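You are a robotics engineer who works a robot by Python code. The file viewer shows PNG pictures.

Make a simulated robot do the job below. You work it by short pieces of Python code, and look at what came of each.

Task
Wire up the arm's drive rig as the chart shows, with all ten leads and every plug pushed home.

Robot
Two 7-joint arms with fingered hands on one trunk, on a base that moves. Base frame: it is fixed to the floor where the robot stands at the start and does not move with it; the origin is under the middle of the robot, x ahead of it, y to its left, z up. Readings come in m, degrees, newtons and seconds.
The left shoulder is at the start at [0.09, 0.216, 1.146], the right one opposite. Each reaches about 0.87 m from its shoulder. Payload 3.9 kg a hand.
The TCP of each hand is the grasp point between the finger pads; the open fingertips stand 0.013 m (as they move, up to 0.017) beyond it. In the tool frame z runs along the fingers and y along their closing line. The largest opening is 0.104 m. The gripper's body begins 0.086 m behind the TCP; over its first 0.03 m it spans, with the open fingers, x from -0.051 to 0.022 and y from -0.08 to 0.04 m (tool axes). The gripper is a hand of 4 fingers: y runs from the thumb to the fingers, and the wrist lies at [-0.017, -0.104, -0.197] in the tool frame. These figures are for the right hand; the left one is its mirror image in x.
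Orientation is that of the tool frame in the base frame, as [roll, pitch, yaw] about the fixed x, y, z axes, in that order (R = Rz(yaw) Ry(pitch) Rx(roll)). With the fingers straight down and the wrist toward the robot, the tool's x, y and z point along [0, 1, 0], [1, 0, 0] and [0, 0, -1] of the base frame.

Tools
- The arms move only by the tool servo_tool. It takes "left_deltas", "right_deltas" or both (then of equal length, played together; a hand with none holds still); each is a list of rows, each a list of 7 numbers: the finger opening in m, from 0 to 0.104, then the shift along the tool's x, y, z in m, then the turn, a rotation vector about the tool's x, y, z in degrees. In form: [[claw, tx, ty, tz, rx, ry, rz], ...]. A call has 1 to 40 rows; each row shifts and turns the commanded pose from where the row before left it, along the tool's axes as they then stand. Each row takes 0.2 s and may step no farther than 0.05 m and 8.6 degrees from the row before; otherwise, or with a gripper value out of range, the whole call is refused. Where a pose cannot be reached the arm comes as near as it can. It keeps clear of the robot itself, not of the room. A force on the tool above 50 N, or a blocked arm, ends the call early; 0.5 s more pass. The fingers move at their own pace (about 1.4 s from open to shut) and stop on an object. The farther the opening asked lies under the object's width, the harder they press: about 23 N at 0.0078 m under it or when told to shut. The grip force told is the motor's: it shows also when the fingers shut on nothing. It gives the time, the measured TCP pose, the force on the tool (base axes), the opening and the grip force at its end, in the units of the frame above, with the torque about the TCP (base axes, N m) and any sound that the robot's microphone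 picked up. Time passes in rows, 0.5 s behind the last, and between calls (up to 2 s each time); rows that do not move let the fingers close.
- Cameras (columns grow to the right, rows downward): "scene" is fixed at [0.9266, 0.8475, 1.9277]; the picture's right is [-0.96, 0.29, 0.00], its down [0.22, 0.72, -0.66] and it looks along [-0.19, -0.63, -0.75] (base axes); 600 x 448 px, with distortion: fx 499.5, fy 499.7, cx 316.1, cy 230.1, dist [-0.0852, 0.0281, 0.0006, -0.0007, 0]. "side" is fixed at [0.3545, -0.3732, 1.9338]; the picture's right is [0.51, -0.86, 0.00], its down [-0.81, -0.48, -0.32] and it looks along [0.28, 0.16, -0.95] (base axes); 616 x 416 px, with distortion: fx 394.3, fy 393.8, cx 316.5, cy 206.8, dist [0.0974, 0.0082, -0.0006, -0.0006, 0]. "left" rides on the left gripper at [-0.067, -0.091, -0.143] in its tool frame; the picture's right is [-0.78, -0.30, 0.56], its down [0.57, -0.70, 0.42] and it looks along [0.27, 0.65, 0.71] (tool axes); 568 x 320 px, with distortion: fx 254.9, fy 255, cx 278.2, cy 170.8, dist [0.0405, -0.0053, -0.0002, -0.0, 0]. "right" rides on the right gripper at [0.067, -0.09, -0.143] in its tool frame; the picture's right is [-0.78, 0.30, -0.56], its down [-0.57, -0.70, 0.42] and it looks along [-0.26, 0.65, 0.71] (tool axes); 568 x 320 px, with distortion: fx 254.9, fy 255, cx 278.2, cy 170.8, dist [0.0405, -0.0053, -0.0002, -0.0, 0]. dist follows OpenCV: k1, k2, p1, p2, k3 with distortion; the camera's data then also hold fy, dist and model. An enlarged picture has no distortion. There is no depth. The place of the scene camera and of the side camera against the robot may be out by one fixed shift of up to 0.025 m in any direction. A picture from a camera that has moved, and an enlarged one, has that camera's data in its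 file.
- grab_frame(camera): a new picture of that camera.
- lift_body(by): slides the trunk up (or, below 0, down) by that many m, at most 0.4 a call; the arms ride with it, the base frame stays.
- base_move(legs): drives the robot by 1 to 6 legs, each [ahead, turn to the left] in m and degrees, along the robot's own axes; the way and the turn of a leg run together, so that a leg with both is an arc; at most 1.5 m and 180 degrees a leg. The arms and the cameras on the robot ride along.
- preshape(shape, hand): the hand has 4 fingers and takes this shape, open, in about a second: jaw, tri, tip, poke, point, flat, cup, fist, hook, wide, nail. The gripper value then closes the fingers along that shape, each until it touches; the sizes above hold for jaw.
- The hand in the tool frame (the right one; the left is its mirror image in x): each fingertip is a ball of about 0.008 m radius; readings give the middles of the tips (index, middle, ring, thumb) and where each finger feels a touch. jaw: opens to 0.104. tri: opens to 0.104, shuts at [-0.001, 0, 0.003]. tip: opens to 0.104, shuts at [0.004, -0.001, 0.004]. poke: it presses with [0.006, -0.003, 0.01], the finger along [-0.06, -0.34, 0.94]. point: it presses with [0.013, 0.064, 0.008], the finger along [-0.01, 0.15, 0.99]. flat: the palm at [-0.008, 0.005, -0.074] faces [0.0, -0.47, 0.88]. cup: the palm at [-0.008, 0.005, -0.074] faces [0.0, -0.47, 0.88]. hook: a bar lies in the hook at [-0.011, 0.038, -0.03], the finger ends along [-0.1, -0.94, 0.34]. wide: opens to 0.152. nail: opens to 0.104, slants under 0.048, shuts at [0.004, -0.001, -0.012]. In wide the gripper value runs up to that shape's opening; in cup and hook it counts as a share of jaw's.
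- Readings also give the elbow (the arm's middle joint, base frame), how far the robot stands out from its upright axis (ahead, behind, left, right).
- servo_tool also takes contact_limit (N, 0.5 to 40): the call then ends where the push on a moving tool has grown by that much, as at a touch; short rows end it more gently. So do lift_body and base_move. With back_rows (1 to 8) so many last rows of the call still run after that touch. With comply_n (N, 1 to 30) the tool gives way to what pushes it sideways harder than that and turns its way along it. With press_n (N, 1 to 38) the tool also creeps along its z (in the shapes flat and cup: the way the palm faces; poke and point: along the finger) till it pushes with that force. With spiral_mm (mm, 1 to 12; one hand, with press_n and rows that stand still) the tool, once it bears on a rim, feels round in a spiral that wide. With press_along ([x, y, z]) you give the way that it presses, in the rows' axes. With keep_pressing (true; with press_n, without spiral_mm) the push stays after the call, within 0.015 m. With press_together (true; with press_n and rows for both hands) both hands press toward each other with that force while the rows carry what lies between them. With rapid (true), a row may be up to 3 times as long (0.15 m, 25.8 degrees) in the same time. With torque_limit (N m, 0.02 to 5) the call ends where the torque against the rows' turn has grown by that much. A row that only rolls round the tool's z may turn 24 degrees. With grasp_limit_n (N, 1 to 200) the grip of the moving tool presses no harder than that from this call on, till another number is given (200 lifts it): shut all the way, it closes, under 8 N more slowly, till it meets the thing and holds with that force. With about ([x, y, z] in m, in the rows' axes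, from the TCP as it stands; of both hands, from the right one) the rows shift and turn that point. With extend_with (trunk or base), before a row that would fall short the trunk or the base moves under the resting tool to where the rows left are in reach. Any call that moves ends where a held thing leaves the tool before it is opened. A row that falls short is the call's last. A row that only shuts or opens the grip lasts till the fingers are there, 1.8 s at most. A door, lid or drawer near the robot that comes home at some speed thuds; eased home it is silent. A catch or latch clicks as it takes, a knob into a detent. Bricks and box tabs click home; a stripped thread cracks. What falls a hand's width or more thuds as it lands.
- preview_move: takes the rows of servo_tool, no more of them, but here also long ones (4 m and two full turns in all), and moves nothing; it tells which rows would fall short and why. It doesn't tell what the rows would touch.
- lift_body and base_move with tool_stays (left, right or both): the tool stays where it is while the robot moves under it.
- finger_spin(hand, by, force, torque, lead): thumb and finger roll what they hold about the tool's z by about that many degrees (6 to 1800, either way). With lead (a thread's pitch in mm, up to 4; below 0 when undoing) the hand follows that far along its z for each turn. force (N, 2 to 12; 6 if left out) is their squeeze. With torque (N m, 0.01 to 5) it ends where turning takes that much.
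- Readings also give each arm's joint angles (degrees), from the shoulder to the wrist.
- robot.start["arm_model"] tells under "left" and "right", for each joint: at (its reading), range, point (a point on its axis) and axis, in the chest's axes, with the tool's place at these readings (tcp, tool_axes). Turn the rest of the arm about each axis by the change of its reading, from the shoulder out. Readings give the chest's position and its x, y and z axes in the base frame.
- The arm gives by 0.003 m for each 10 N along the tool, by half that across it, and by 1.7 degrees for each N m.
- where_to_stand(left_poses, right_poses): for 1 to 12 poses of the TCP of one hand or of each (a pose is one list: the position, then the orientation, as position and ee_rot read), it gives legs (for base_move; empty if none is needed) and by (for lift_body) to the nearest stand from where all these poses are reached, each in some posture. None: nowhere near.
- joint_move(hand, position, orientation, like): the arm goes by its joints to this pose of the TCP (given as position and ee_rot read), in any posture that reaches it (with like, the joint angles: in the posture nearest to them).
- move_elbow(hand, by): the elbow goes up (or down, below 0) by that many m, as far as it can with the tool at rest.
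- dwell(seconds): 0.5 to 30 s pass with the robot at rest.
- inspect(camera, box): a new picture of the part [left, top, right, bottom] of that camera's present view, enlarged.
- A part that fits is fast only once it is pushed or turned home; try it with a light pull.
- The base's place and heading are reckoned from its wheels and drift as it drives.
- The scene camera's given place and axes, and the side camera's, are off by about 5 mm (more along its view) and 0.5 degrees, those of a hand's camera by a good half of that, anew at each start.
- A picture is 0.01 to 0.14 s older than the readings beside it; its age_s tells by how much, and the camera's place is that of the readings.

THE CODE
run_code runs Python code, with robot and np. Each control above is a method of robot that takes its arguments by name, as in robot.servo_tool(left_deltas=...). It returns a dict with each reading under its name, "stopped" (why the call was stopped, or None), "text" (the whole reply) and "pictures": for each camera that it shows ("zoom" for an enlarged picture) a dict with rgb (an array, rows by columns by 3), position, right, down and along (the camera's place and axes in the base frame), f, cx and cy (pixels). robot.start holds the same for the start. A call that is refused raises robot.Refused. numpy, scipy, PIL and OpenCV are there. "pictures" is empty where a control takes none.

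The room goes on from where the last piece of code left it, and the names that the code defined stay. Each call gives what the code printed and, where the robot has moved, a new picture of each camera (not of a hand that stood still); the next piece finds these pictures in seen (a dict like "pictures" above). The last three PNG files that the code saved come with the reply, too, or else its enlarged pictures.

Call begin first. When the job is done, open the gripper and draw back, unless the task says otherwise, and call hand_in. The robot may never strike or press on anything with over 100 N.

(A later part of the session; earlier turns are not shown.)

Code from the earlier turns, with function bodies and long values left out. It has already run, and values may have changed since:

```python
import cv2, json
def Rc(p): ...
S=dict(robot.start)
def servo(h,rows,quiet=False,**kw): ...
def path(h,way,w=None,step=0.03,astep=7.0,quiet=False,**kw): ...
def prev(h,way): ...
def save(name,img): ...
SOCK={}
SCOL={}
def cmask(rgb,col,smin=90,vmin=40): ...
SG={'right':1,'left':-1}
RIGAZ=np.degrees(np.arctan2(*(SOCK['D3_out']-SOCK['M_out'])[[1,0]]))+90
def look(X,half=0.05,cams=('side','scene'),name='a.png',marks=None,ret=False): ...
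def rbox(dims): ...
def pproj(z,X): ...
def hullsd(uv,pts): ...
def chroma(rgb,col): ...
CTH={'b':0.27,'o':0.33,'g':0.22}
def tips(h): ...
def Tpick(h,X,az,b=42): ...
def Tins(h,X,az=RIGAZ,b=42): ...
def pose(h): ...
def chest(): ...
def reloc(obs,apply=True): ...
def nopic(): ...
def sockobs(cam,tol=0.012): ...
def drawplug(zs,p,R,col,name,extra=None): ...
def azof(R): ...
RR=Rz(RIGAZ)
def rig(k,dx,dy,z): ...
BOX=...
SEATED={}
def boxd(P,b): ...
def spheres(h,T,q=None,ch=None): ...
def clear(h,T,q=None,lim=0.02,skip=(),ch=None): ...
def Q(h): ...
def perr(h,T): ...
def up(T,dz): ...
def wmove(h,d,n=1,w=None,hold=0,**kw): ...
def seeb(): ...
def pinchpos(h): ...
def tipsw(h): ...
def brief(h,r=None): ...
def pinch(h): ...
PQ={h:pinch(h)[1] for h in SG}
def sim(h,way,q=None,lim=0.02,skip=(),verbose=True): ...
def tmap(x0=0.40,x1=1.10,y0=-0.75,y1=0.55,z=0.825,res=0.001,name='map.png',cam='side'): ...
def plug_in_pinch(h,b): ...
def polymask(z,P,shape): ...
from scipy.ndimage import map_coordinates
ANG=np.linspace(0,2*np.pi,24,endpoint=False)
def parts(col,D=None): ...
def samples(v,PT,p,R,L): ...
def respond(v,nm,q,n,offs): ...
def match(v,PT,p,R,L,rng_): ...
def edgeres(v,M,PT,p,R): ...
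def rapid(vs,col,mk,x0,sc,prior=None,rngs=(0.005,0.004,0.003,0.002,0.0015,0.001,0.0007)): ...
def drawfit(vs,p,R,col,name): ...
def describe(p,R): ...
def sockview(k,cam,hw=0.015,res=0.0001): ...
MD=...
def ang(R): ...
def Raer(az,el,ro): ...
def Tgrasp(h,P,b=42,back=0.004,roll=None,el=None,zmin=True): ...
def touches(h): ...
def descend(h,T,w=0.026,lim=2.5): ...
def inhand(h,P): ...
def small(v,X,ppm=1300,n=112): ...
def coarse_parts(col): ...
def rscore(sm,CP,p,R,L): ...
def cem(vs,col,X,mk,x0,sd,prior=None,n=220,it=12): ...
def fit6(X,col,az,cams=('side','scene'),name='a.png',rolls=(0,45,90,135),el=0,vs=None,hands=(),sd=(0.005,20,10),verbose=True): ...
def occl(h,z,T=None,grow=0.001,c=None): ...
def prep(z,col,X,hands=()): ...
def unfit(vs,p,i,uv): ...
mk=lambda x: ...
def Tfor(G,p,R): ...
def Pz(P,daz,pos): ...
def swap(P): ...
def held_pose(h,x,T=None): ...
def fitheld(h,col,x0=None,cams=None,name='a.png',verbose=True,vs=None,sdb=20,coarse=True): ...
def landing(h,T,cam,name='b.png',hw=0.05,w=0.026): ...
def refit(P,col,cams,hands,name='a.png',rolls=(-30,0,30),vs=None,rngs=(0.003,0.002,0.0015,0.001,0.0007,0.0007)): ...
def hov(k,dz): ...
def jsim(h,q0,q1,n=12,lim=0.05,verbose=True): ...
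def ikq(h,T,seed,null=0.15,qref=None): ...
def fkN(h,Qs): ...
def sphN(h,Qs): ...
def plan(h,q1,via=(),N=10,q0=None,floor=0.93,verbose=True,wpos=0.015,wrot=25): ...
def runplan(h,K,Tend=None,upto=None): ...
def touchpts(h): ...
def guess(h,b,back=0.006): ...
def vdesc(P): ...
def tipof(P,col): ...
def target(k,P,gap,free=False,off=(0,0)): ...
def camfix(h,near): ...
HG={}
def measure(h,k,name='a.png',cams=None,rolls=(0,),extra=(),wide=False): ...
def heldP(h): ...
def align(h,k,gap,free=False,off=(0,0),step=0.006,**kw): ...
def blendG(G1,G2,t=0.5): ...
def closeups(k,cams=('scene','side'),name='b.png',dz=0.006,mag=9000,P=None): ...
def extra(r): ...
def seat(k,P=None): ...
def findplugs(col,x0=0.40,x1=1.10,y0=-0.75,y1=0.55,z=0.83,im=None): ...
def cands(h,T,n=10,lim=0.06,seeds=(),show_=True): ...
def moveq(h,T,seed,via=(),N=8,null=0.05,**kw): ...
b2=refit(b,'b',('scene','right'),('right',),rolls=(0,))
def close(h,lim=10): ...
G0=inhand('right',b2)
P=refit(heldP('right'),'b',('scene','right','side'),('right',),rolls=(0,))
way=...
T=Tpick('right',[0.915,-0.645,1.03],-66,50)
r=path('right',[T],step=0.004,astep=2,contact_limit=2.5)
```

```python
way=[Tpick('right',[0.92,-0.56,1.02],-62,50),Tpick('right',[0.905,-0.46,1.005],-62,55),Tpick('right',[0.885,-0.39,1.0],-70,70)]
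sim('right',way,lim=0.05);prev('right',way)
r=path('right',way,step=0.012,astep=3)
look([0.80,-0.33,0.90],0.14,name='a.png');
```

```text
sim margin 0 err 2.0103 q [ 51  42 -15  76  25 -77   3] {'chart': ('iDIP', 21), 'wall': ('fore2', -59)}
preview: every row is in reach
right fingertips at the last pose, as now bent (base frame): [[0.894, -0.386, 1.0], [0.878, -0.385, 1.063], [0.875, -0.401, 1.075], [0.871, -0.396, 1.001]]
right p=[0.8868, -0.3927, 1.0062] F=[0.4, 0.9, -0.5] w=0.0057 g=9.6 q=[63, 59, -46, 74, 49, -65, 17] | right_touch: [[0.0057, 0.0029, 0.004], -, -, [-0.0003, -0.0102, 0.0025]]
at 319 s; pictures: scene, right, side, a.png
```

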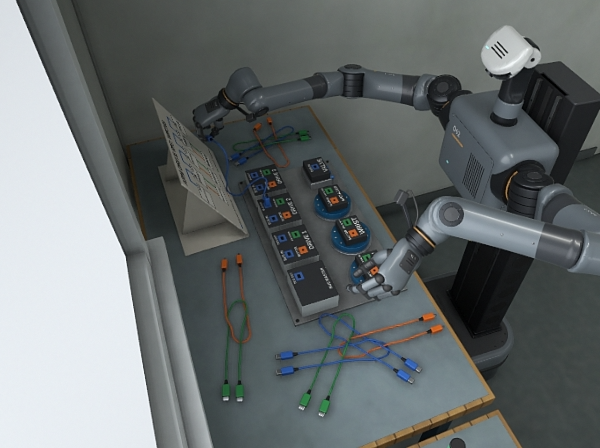

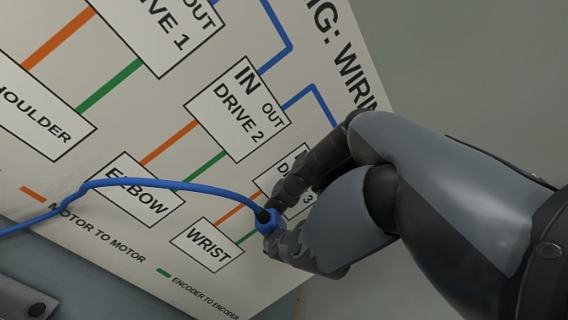

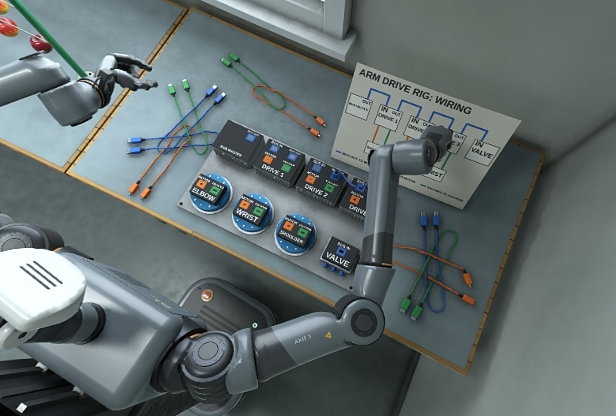

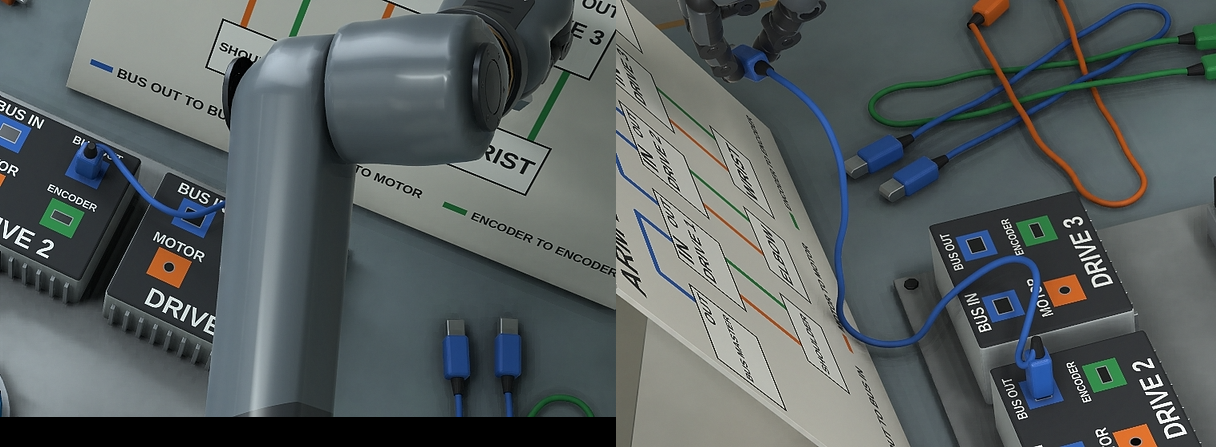

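```python
def cables3d(X,half=0.14,cams=('side','scene'),cols='bgo',name='c.png',zr=(0.822,1.08),marks=()):
    zs=[z for z in look(X,half,cams=cams,name=None) if z is not None];X=np.array(X,float);res=0.0006;n=int(2*half/res)
    top=np.full((n,n,3),235,np.uint8);out={}
    px=lambda P:(int((X[1]+half-P[1])/res),int((X[0]+half-P[0])/res))
    for k in('drives','EL','WR','SH','V','plate'):
        b=BOX[k];cv2.polylines(top,[np.array([px(b[0]+b[1]@(b[2]*[i,j,0])) for i,j in((1,1),(1,-1),(-1,-1),(-1,1))])],True,(150,150,150),1)
    for k,p in SOCK.items():cv2.circle(top,px(p),12,{'b':(150,170,255),'g':(130,220,130),'o':(255,190,130)}[SCOL[k]],-1 if k in SEATED else 2)
    for col in cols:
        ms=[]
        for z in zs:
            m=((chroma(z['rgb'],col)>CTH[col])&(cmask(z['rgb'],col,50,15)>0)).astype(np.uint8);ppm=z['f']/((X-z['position'])@z['along']);k=int(0.008*ppm)|1
            m=m&(1-cv2.dilate(cv2.morphologyEx(m,cv2.MORPH_OPEN,cv2.getStructuringElement(cv2.MORPH_ELLIPSE,(k,k))),np.ones((3,3),np.uint8)));ms.append(cv2.distanceTransform(m,cv2.DIST_L2,3)/ppm)
        d=ms[0];vv,uu=np.nonzero((d>0.001)&(d>=cv2.dilate(d,np.ones((3,3)))-1e-4));z=zs[0];pts=[]
        D=np.c_[(uu-z['cx'])/z['f'],(vv-z['cy'])/z['f'],np.ones(len(uu))]@Rc(z);H=np.arange(zr[0],zr[1],0.002)
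        P=z['position']+D[:,None]*((H[None]-z['position'][2])/D[:,2:])[...,None];ok=np.ones(P.shape[:2],bool)
        for z2,m in zip(zs[1:],ms[1:]):
            uv=pproj(z2,P.reshape(-1,3));ok&=(map_coordinates(m,[uv[:,1],uv[:,0]],order=0)>0.0009).reshape(ok.shape)
        P=P[ok];out[col]=P;P=P[np.argsort(P[:,2])]
        for p in P:cv2.circle(top,px(p),2,tuple(int(c) for c in cv2.applyColorMap(np.uint8([[np.clip((p[2]-0.82)/0.2,0,1)*255]]),cv2.COLORMAP_TURBO)[0,0,::-1]),-1)
    for i,zz in enumerate(np.arange(0.82,1.021,0.02)):
        c=tuple(int(c) for c in cv2.applyColorMap(np.uint8([[np.clip((zz-0.82)/0.2,0,1)*255]]),cv2.COLORMAP_TURBO)[0,0,::-1]);cv2.putText(top,f'{zz:.2f}',(2,n-8-14*i),0,0.45,c,2)
    for m in marks:cv2.drawMarker(top,px(m),(0,0,0),0,10,2)
    if name:save(name,top)
    return out
way=[Tpick('right',[0.82,-0.36,1.03],-80,85),Tins('right',[0.74,-0.30,1.03],RIGAZ+90,42)]
sim('right',way,lim=0.05)
r=path('right',way,step=0.012,astep=4)
look([0.77,-0.28,0.92],0.12,name='a.png');cables3d([0.77,-0.28,0.92],cols='b');
```

```text
sim margin 39 err 0.0 q [ 32  77 -13 101  96 -64  49] {}
right p=[0.7399, -0.3057, 1.0306] F=[0.6, 0.2, 0.4] w=0.0057 g=10.0 q=[30, 74, -10, 101, 93, -67, 50] | right_touch: [[0.0055, 0.0026, 0.0033], -, -, [0.0002, -0.01, 0.0023]]
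at 324 s; pictures: scene, right, side, a.png, c.png
```

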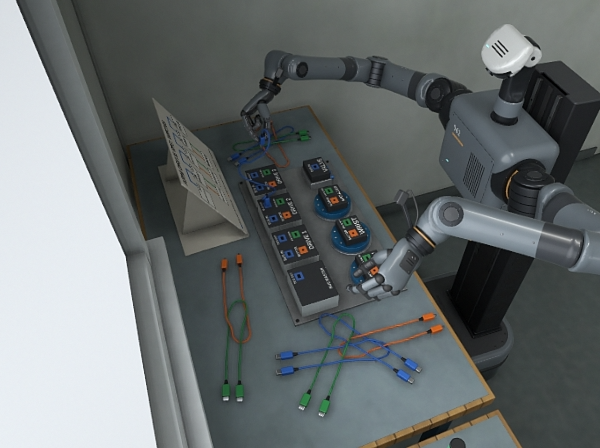

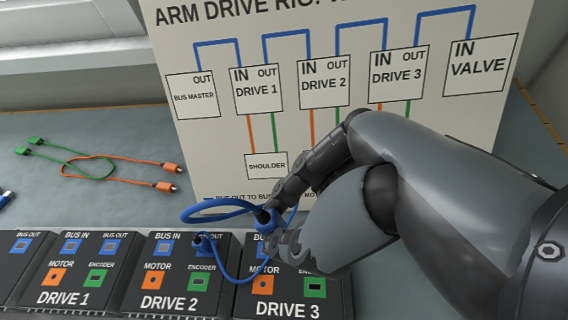

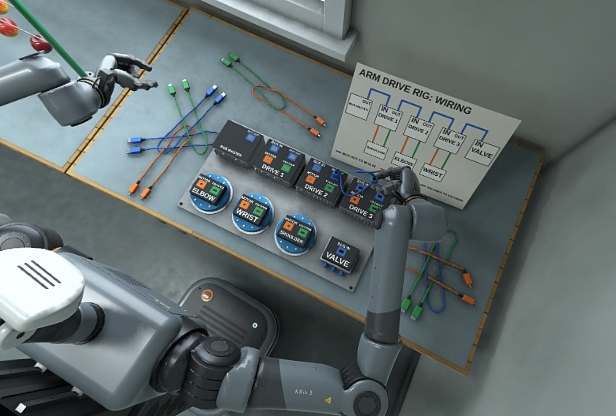

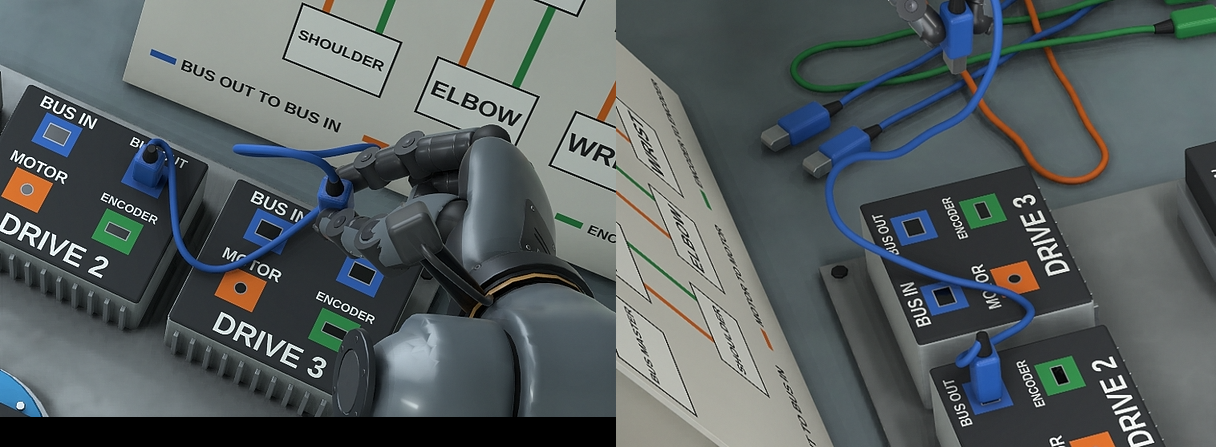

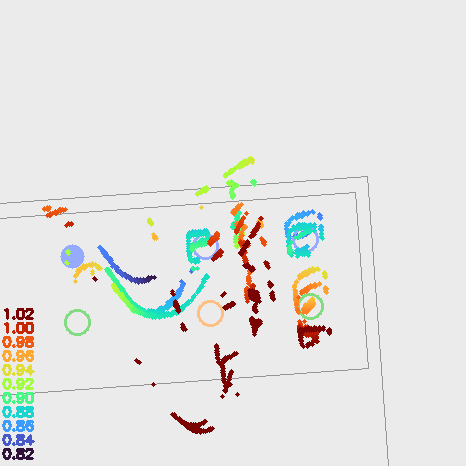

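```python
measure('right','D3_in',name='b.png')
align('right','D3_in',0.02,off=(-0.062,0.0),step=0.01)
measure('right','D3_in')
look([0.76,-0.26,0.90],0.08,name='c.png');
```

```text
D3_in: tip dx -27.3 dy -38.4 dz 122.3 | lean x 3.6 y -8.8 twist 7.3 | b 51 ['right', 'scene', 'side'] [11.1 24.2 11.8] g 10.0
D3_in: tip dx -60.7 dy 6.2 dz 20.5 | lean x 0.7 y 0.0 twist -2.6 | b 51 ['right', 'scene', 'side'] [10.2 29.2 11.6] g 10.0
at 328 s; pictures: scene, right, side, b.png, a.png, c.png
```

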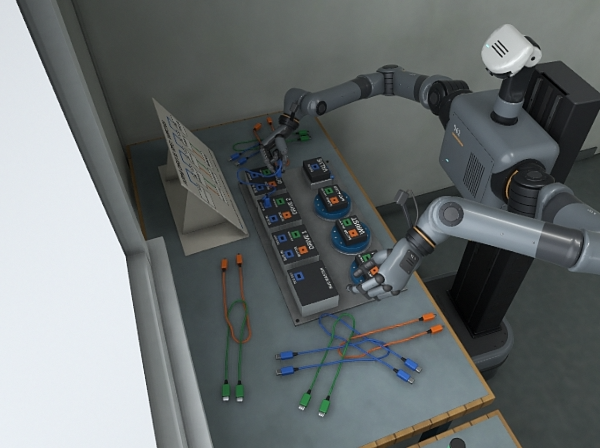

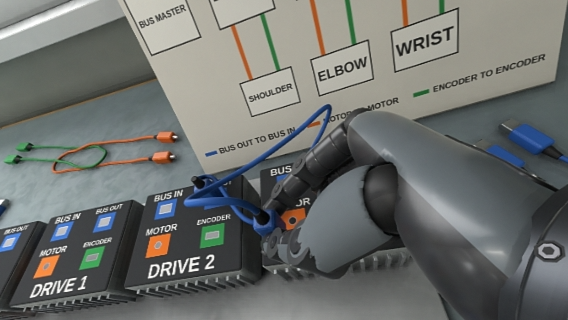

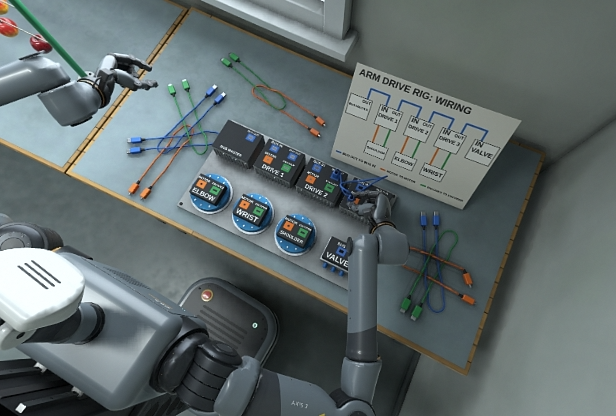

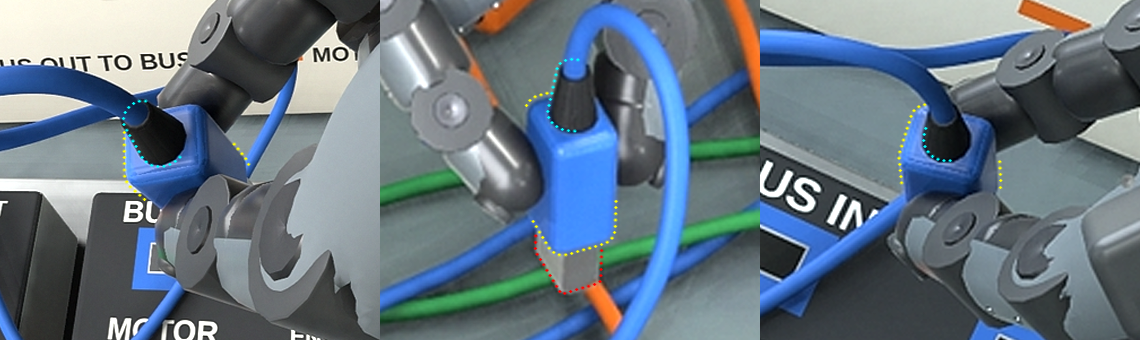

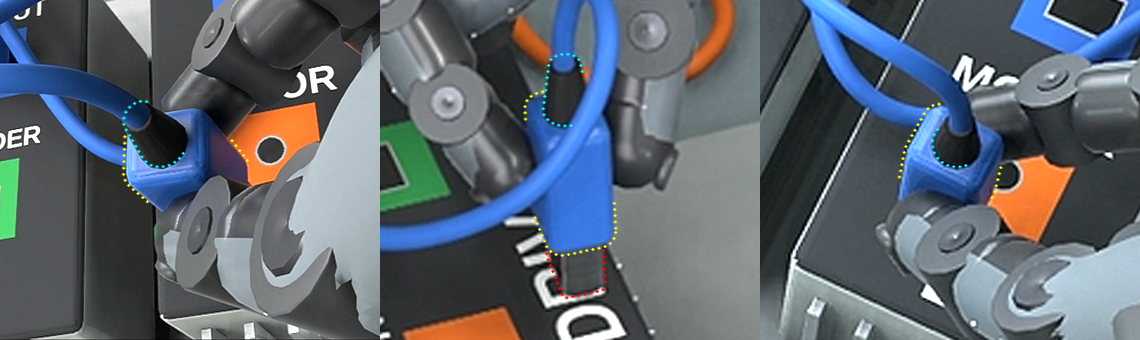

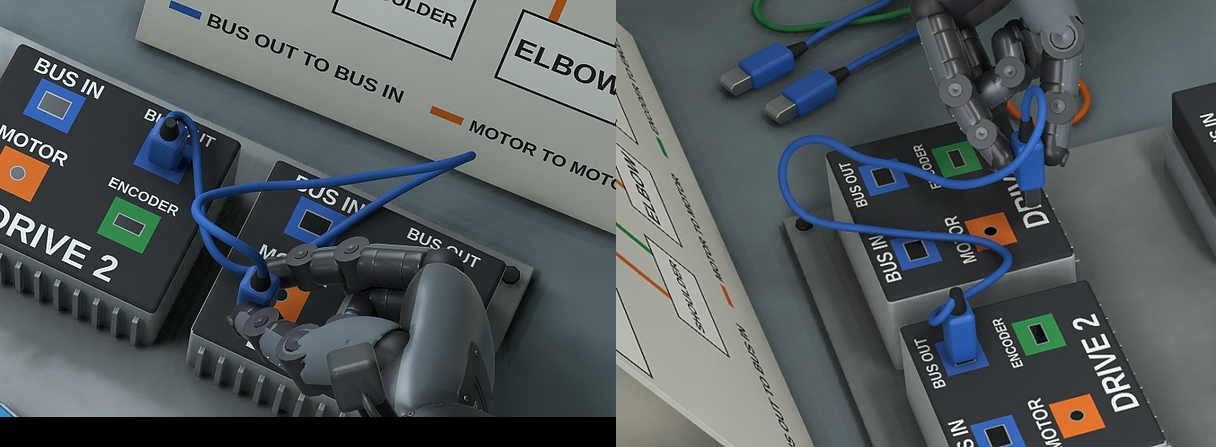

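```python
align('right','D3_in',0.004,off=(-0.06,0.012),step=0.005,contact_limit=3)
align('right','D3_in',0.004,off=(0.012,0.008),step=0.005,contact_limit=3)
align('right','D3_in',0.004,off=(0.0,0.0),step=0.004,contact_limit=3)
closeups('D3_in',('scene','side','right'))
look([0.76,-0.26,0.90],0.08,name='c.png');
```

```text
right p=[0.7778, -0.2599, 0.9126] F=[-0.8, -0.3, 2.1] w=0.0058 g=9.4 q=[29, 60, -19, 95, 84, -56, 53] | right_touch: [[0.0064, 0.0018, 0.0046], -, -, [0.0005, -0.0111, 0.003]] | stopped in row 15 (right hand): the force on the tool changed by as much as was asked;
at 334 s; pictures: scene, right, side, b.png, c.png
```

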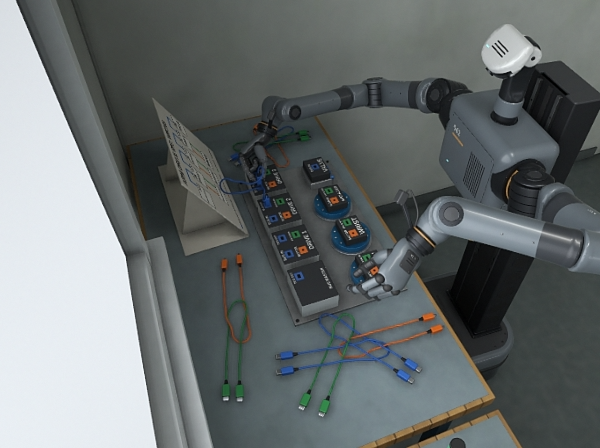

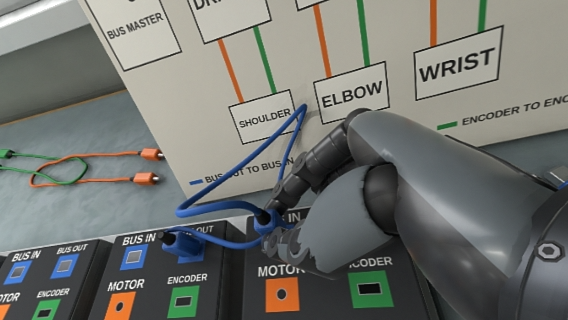

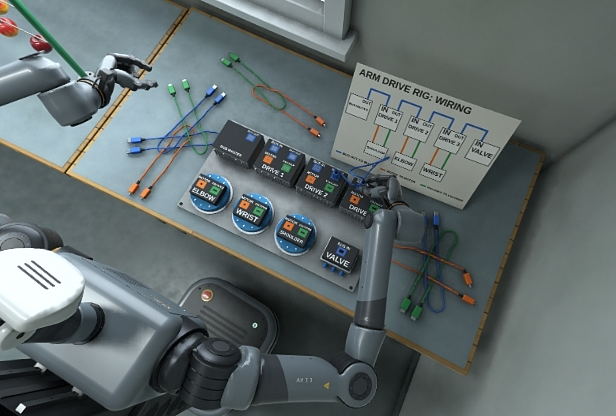

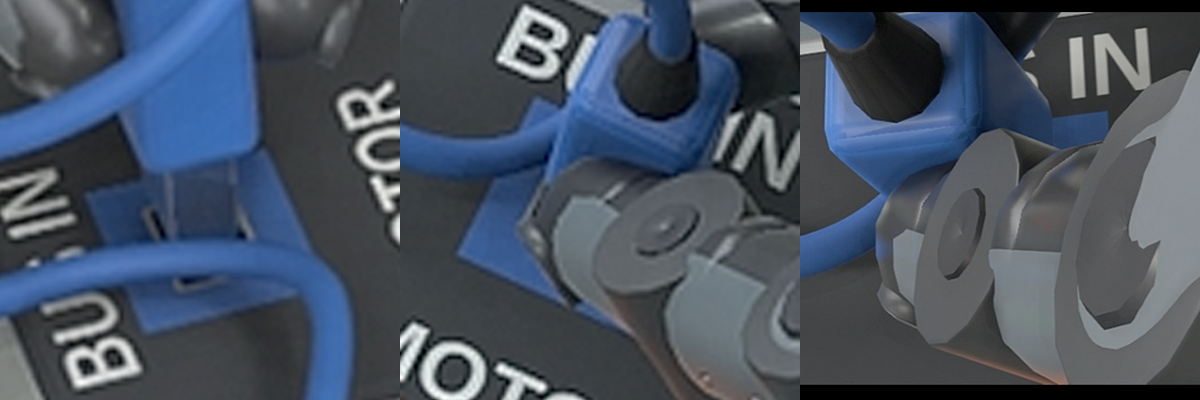

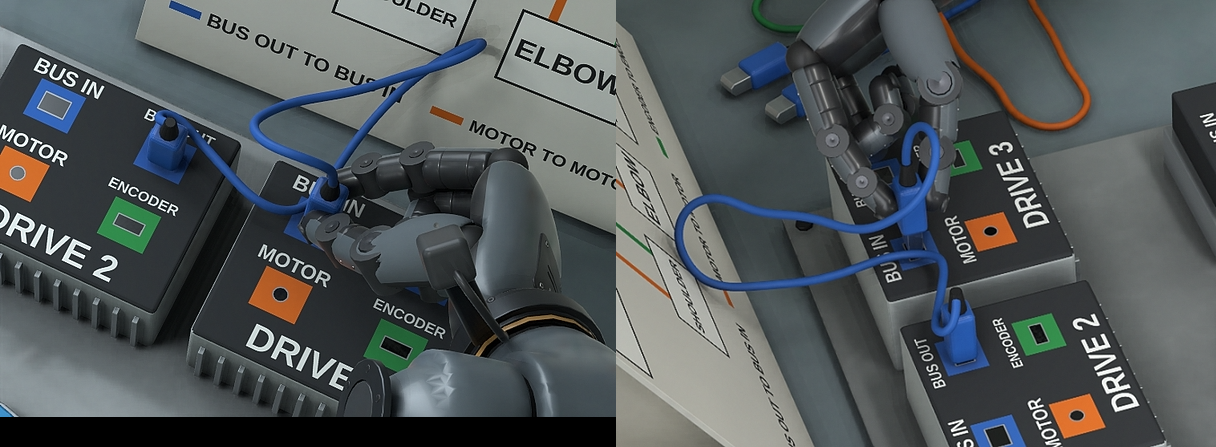

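```python
def occl(h,z,T=None,grow=0.0005,c=None,front=None):
    p,R=T or pose(h);m=np.zeros(z['rgb'].shape[:2],np.uint8);s=np.array([SG[h],1,1])
    it,tt=tips(h);it=it*s;tt=tt*s;di=it-[0.0086,0.0205,0.0043];dt=tt-[0,-0.0223,0.0024];A=np.array
    chains=[[(it,0.008),(A([0.009,0.0265,-0.0115])+0.85*di,0.0105),(A([0.011,0.033,-0.034])+0.6*di,0.011),((0.011,0.022,-0.08),0.012)],
            [(tt,0.009),(A([0,-0.0295,-0.017])+0.85*dt,0.011),(A([0.002,-0.037,-0.049])+0.5*dt,0.013),((0.004,-0.035,-0.08),0.019),((-0.012,-0.03,-0.12),0.03),((-0.017,-0.104,-0.197),0.045)],
            [((-0.011,-0.004,-0.046),0.008),((-0.011,0.004,-0.032),0.0105),((-0.011,0.027,-0.034),0.011),((-0.011,0.022,-0.08),0.012)],
            [((-0.03,-0.007,-0.054),0.008),((-0.031,0.003,-0.039),0.0105),((-0.034,0.025,-0.039),0.011),((-0.035,0.02,-0.085),0.012),((-0.015,-0.01,-0.11),0.03)]]
    for chn in chains:
        for (a,ra),(b,rb) in zip(chn[:-1],chn[1:]):
            for t in np.linspace(0,1,8):
                X=p+R@((np.array(a)*(1-t)+np.array(b)*t)*s);d=(X-z['position'])@z['along']
                if d<0.05:continue
                if front is not None:
                    v=(front-z['position']);v/=np.linalg.norm(v);yv=R@PQ[h][:,1]
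                    if chn is chains[0] and v@yv>0.3:continue
                    if chn is chains[1] and v@yv<-0.3:continue
                    if (X-front)@v>0.02:continue
                u=pproj(z,X[None])[0];rr=ra*(1-t)+rb*t+grow
                if np.abs(u).max()>5000:continue
                cv2.circle(m,(int(u[0]),int(u[1])),int(rr*z['f']/d),1,-1)
    return m
def prep(z,col,X,hands=()):
    g=lambda a:cv2.GaussianBlur(a.astype(np.float32),(0,0),0.9);X=np.array(X,float)
    rgb=g(z['rgb']);ch=chroma(rgb,col);ok=cv2.dilate(cmask(z['rgb'],col,35,10),np.ones((5,5),np.uint8))
    f=np.clip((ch-(CTH[col]-0.12))/0.30,0,1)*g(ok);ppm=z['f']/((X-z['position'])@z['along'])
    oc=np.zeros(ch.shape,np.uint8);of=oc.copy();sq=oc.copy()
    for h in hands:oc|=occl(h,z);of|=occl(h,z,front=X)
    for k,Sx in SOCK.items():
        if np.linalg.norm(Sx-X)<0.2 and (Sx-z['position'])@z['along']>0.05 and SCOL[k]==col:
            sq|=polymask(z,np.array([Sx+RR@[i*0.0112,j*0.0127,0] for i in(-1,1) for j in(-1,1)]),sq.shape)
    return dict(z=z,f=f,lum=np.log(rgb.max(2)+12),oc=oc,of=of,sq=sq,ppm=ppm)
def samples(v,PT,p,R,L):
    z=v['z'];cx=(R.T@(z['position']-p))[0];order=['nose','body','cone'] if cx>L/2 else(['cone','body','nose'] if cx<-L/2 else['body','nose','cone'])
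    out=[];front=[];H,W=v['f'].shape
    for nm in order:
        uv=pproj(z,PT[nm]@R.T+p);idx=cv2.convexHull(uv.astype(np.float32),returnPoints=False)[:,0];j=np.roll(idx,-1)
        e=uv[j]-uv[idx];l=np.linalg.norm(e,axis=1)+1e-9;cs=np.r_[0,np.cumsum(l)];s=np.arange(0.5,cs[-1]/(v['ppm']*0.0012))*v['ppm']*0.0012
        k=np.clip(np.searchsorted(cs,s)-1,0,len(l)-1);t=((s-cs[k])/l[k])[:,None];q=uv[idx[k]]*(1-t)+uv[j[k]]*t
        n=np.c_[e[k,1],-e[k,0]]/l[k,None];n*=np.sign(((q-uv.mean(0))*n).sum(1))[:,None]
        ok=(q[:,0]>3)&(q[:,0]<W-4)&(q[:,1]>3)&(q[:,1]<H-4)
        for fu in front:ok&=hullsd(fu,q)>0.0004*v['ppm']
        ix=np.clip(q[:,1].astype(int),0,H-1),np.clip(q[:,0].astype(int),0,W-1)
        ok&=(v['oc'] if nm=='cone' and False else v['of'])[ix]==0
        if nm=='cone':ok&=(v['oc'][ix]==0)|(hullsd(pproj(z,PT['body']@R.T+p),q)<0)
        else:ok&=v['sq'][ix]==0
        front.append(uv)
        if ok.any():out.append((nm,idx[k][ok],j[k][ok],t[ok],q[ok],n[ok]))
    return out
def parts(col,D=None):
    D=MD[col] if D is None else D;L=D[0];nl,nw,nt,cl,r1,r2=D[4:]
    ring=lambda x,r:np.c_[np.full(24,x),r*np.cos(ANG),r*np.sin(ANG)]
    if col=='o':N=np.vstack([ring(L/2,nw/2),ring(L/2+nl-0.0015,nw/2),ring(L/2+nl,nw/2-0.001)])
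    else:N=np.array([[L/2+x,b*(nw/2-c_),c*(nt/2-c_)] for x,c_ in((0,0),(nl-0.0018,0),(nl,0.001)) for b in(-1,1) for c in(-1,1)])
    return {'body':rbox(D[:4]),'nose':N,'cone':np.vstack([ring(-L/2,r1),ring(-L/2-cl,r2)])}
MD={'b':np.array([0.030,0.0165,0.0137,0.0022,0.012,0.012,0.0085,0.0115,0.0045,0.0029]),
    'g':np.array([0.030,0.018,0.012,0.0022,0.009,0.012,0.0048,0.0115,0.0045,0.0029]),
    'o':np.array([0.030,0.015,0.015,0.0022,0.009,0.0055,0.0055,0.0115,0.0045,0.0029])}
wmove('right',[0,0,0.004],n=2)
measure('right','D3_in',wide=True)
```

```text
D3_in: tip dx 1.4 dy -1.9 dz 6.8 | lean x 1.8 y 0.8 twist 5.0 | b 50 ['right', 'scene', 'side'] [18.  17.7 24. ] g 9.7
at 335 s; pictures: scene, right, side, a.png
```

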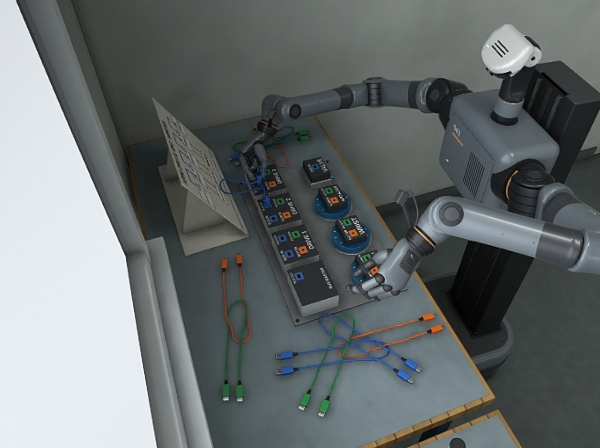

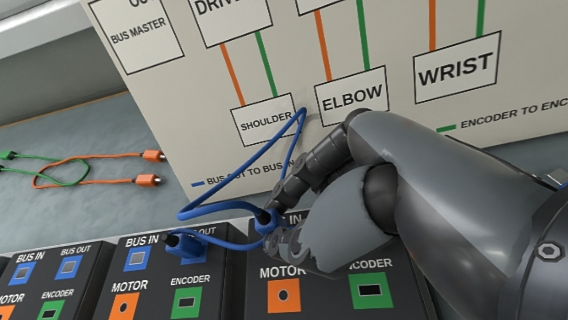

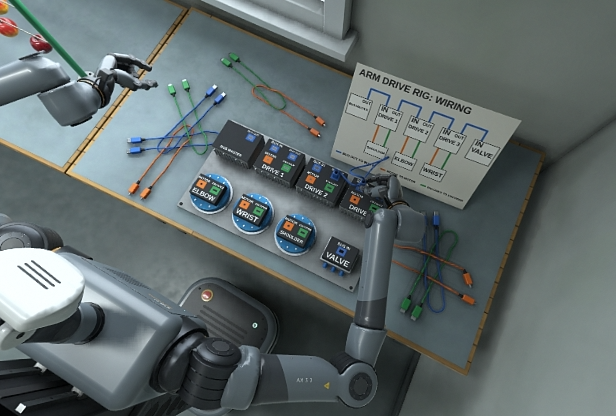

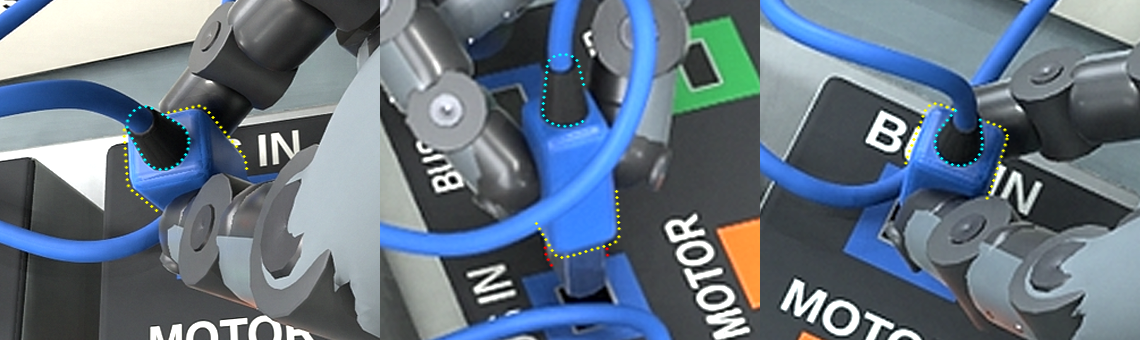

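```python
def tipz(h,k): return (tipof(heldP(h),SCOL[k])[2]-SOCK[k][2])*1000
def touchdown(h,k,lim=3,free=False):
    r=wmove(h,[0,0,-(tipz(h,k)/1000+0.007)],n=int(tipz(h,k)+7),contact_limit=lim)
    print('touch: tip z %.1f'%tipz(h,k),S[h+'_ft_force'],'stopped' if r.get('stopped') else 'free',extra(r) if 'heard' in r['text'] else '')
align('right','D3_in',0.004,step=0.002)
measure('right','D3_in')
touchdown('right','D3_in')
closeups('D3_in',('scene','side','right'))
```

```text
D3_in: tip dx -0.2 dy 1.5 dz 3.7 | lean x -0.0 y 0.5 twist 0.8 | b 50 ['right', 'scene', 'side'] [16.9 12.3 22.7] g 10.2
right p=[0.7649, -0.2685, 0.9051] F=[0.0, -0.4, 1.9] w=0.0057 g=10.0 q=[24, 63, -19, 100, 79, -54, 62] | right_touch: [[0.0062, 0.0029, 0.004], -, -, [-0.0006, -0.0094, 0.0027]] | stopped in row 9 (right hand): the force on the tool changed by as much as was asked; 
touch: tip z -1.2 [0.0, -0.4, 1.9] stopped
at 338 s; pictures: scene, right, side, a.png, b.png
```

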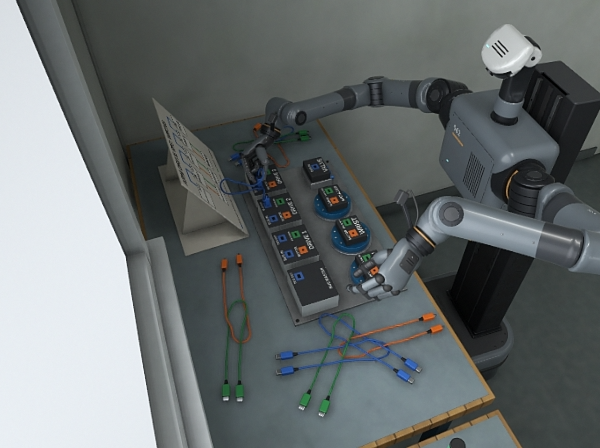

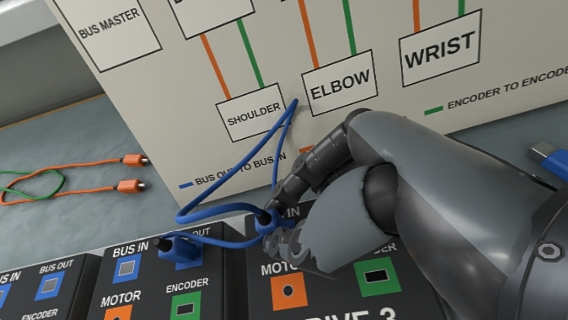

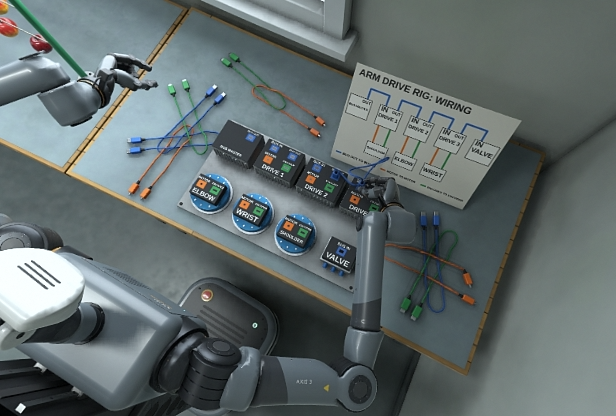

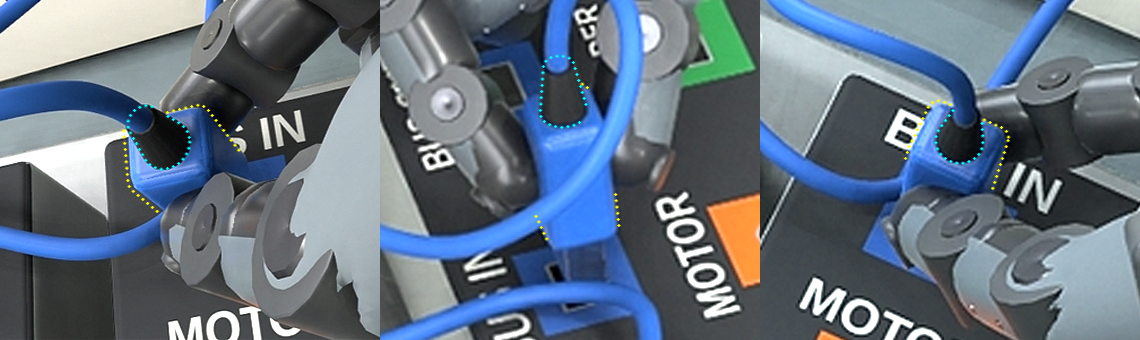

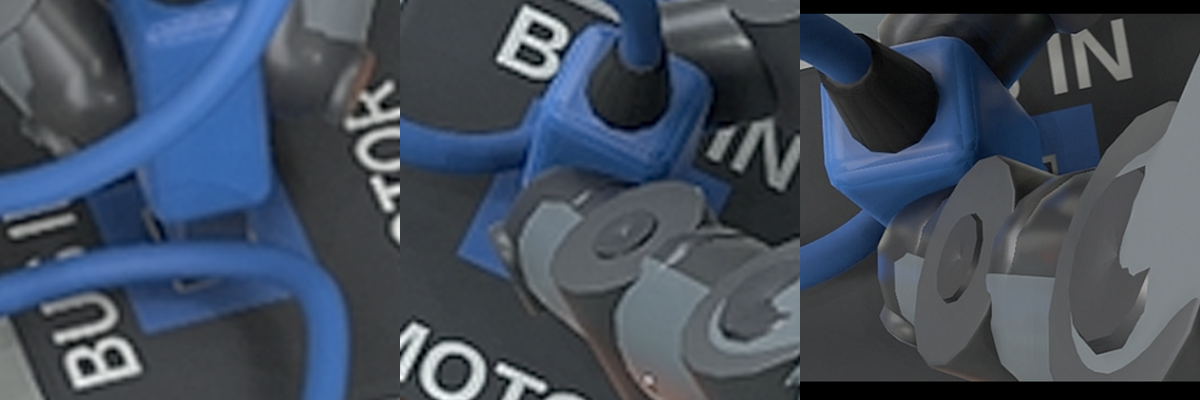

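```python
def meanF(h): return np.array(S.get(h+'_mean force',S[h+'_ft_force']))
def push(h,k,grip=16,fmax=22,n=18,jam=(8,3.0),step=0.002):
    log=[];snap=False;servo(h,[[0,0,0,0,0,0,0]]*2,quiet=True,grasp_limit_n=grip)
    for i in range(n):
        F=meanF(h) if i else np.zeros(3);lat=np.where(np.abs(F[:2])>2,np.clip(F[:2]*0.00012,-0.0005,0.0005),0)
        r=wmove(h,[lat[0],lat[1],-step],n=2,hold=3);F=meanF(h);d=-tipz(h,k);log.append((round(d,1),round(F[2],1)))
        if 'heard' in r['text']:log.append(extra(r));snap=True;break
        if r.get('stopped') or F[2]>fmax or (F[2]>jam[0] and d<jam[1]):log.append('HALT');break
    print('push',log,'F',F,'g',S[h+'_grasp_force']);return snap
def release(h,k,w=0.026,more=0.002):
    if more:r=wmove(h,[0,0,-more],n=2,hold=3);print('home F',meanF(h),'depth %.1f'%-tipz(h,k),extra(r))
    for i in range(8):
        F=meanF(h)
        if F[2]<3:break
        wmove(h,[0,0,min(0.005,max(0.001,(F[2]-1.5)*0.0005))],n=1,hold=3)
    servo(h,[[w,0,0,0,0,0,0]]*2,quiet=True,grasp_limit_n=10);seat(k,heldP(h) if SCOL[k]=='o' else None)
ok=push('right','D3_in')
closeups('D3_in',('scene','side','right'))
```

```text
push [(np.float64(1.3), np.float64(2.2)), (np.float64(4.8), np.float64(3.1)), (np.float64(5.0), np.float64(3.8)), (np.float64(7.0), np.float64(6.0)), (np.float64(7.5), np.float64(7.6)), (np.float64(7.9), np.float64(10.3)), (np.float64(7.9), np.float64(12.0)), (np.float64(12.1), np.float64(9.9)), 'heard: snap'] F [-1.14  0.07  9.92] g 15.2
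at 348 s; pictures: scene, right, side, b.png
```

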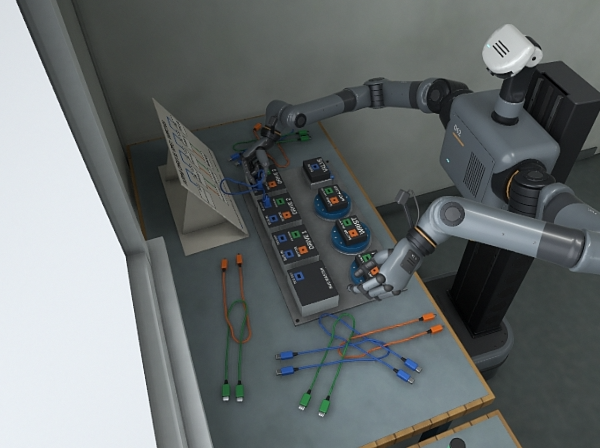

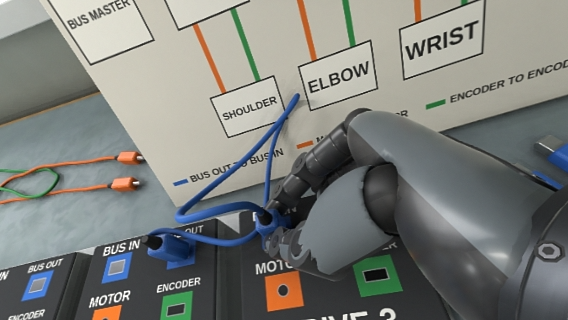

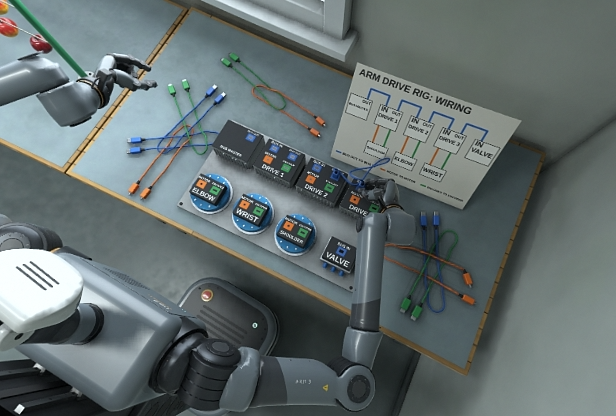

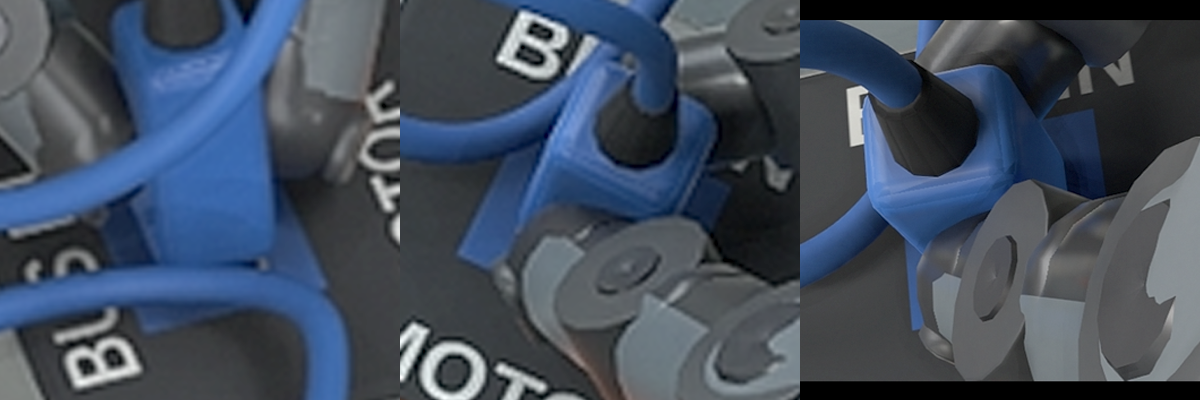

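```python
for i in range(4):
    r=wmove('right',[0,0,-0.002],n=2,hold=3);print(meanF('right'),'depth %.1f'%-tipz('right','D3_in'),S['right_touch'],extra(r))
    if meanF('right')[2]>18:break
closeups('D3_in',('scene','side'),name='a.png')
release('right','D3_in',w=0.024,more=0)
R=pose('right')[1];r=wmove('right',-R[:,2]*0.05,n=10,contact_limit=3)
closeups('D3_in',('scene','side','right'))
look([0.78,-0.26,0.90],0.08,name='c.png');
```

```text
[-0.66 -0.33 11.29] depth 12.5 [[0.0055, 0.0021, 0.0036], None, None, [-0.0004, -0.0114, 0.0022]] 
[-0.7  -0.36 14.26] depth 13.0 [[0.006, 0.002, 0.003], None, [-0.0364, 0.0224, -0.03], [0.0003, -0.011, 0.0022]] 
[-0.78  0.26 15.88] depth 13.2 [[0.0059, 0.0026, 0.0029], None, [-0.036, 0.0233, -0.0306], [0.0002, -0.0109, 0.0027]] 
[-0.51  1.14 18.83] depth 13.5 [[0.0061, 0.0025, 0.0027], None, [-0.0365, 0.0229, -0.0304], [0.0002, -0.0109, 0.0031]]
at 360 s; pictures: scene, right, side, a.png, b.png, c.png
```

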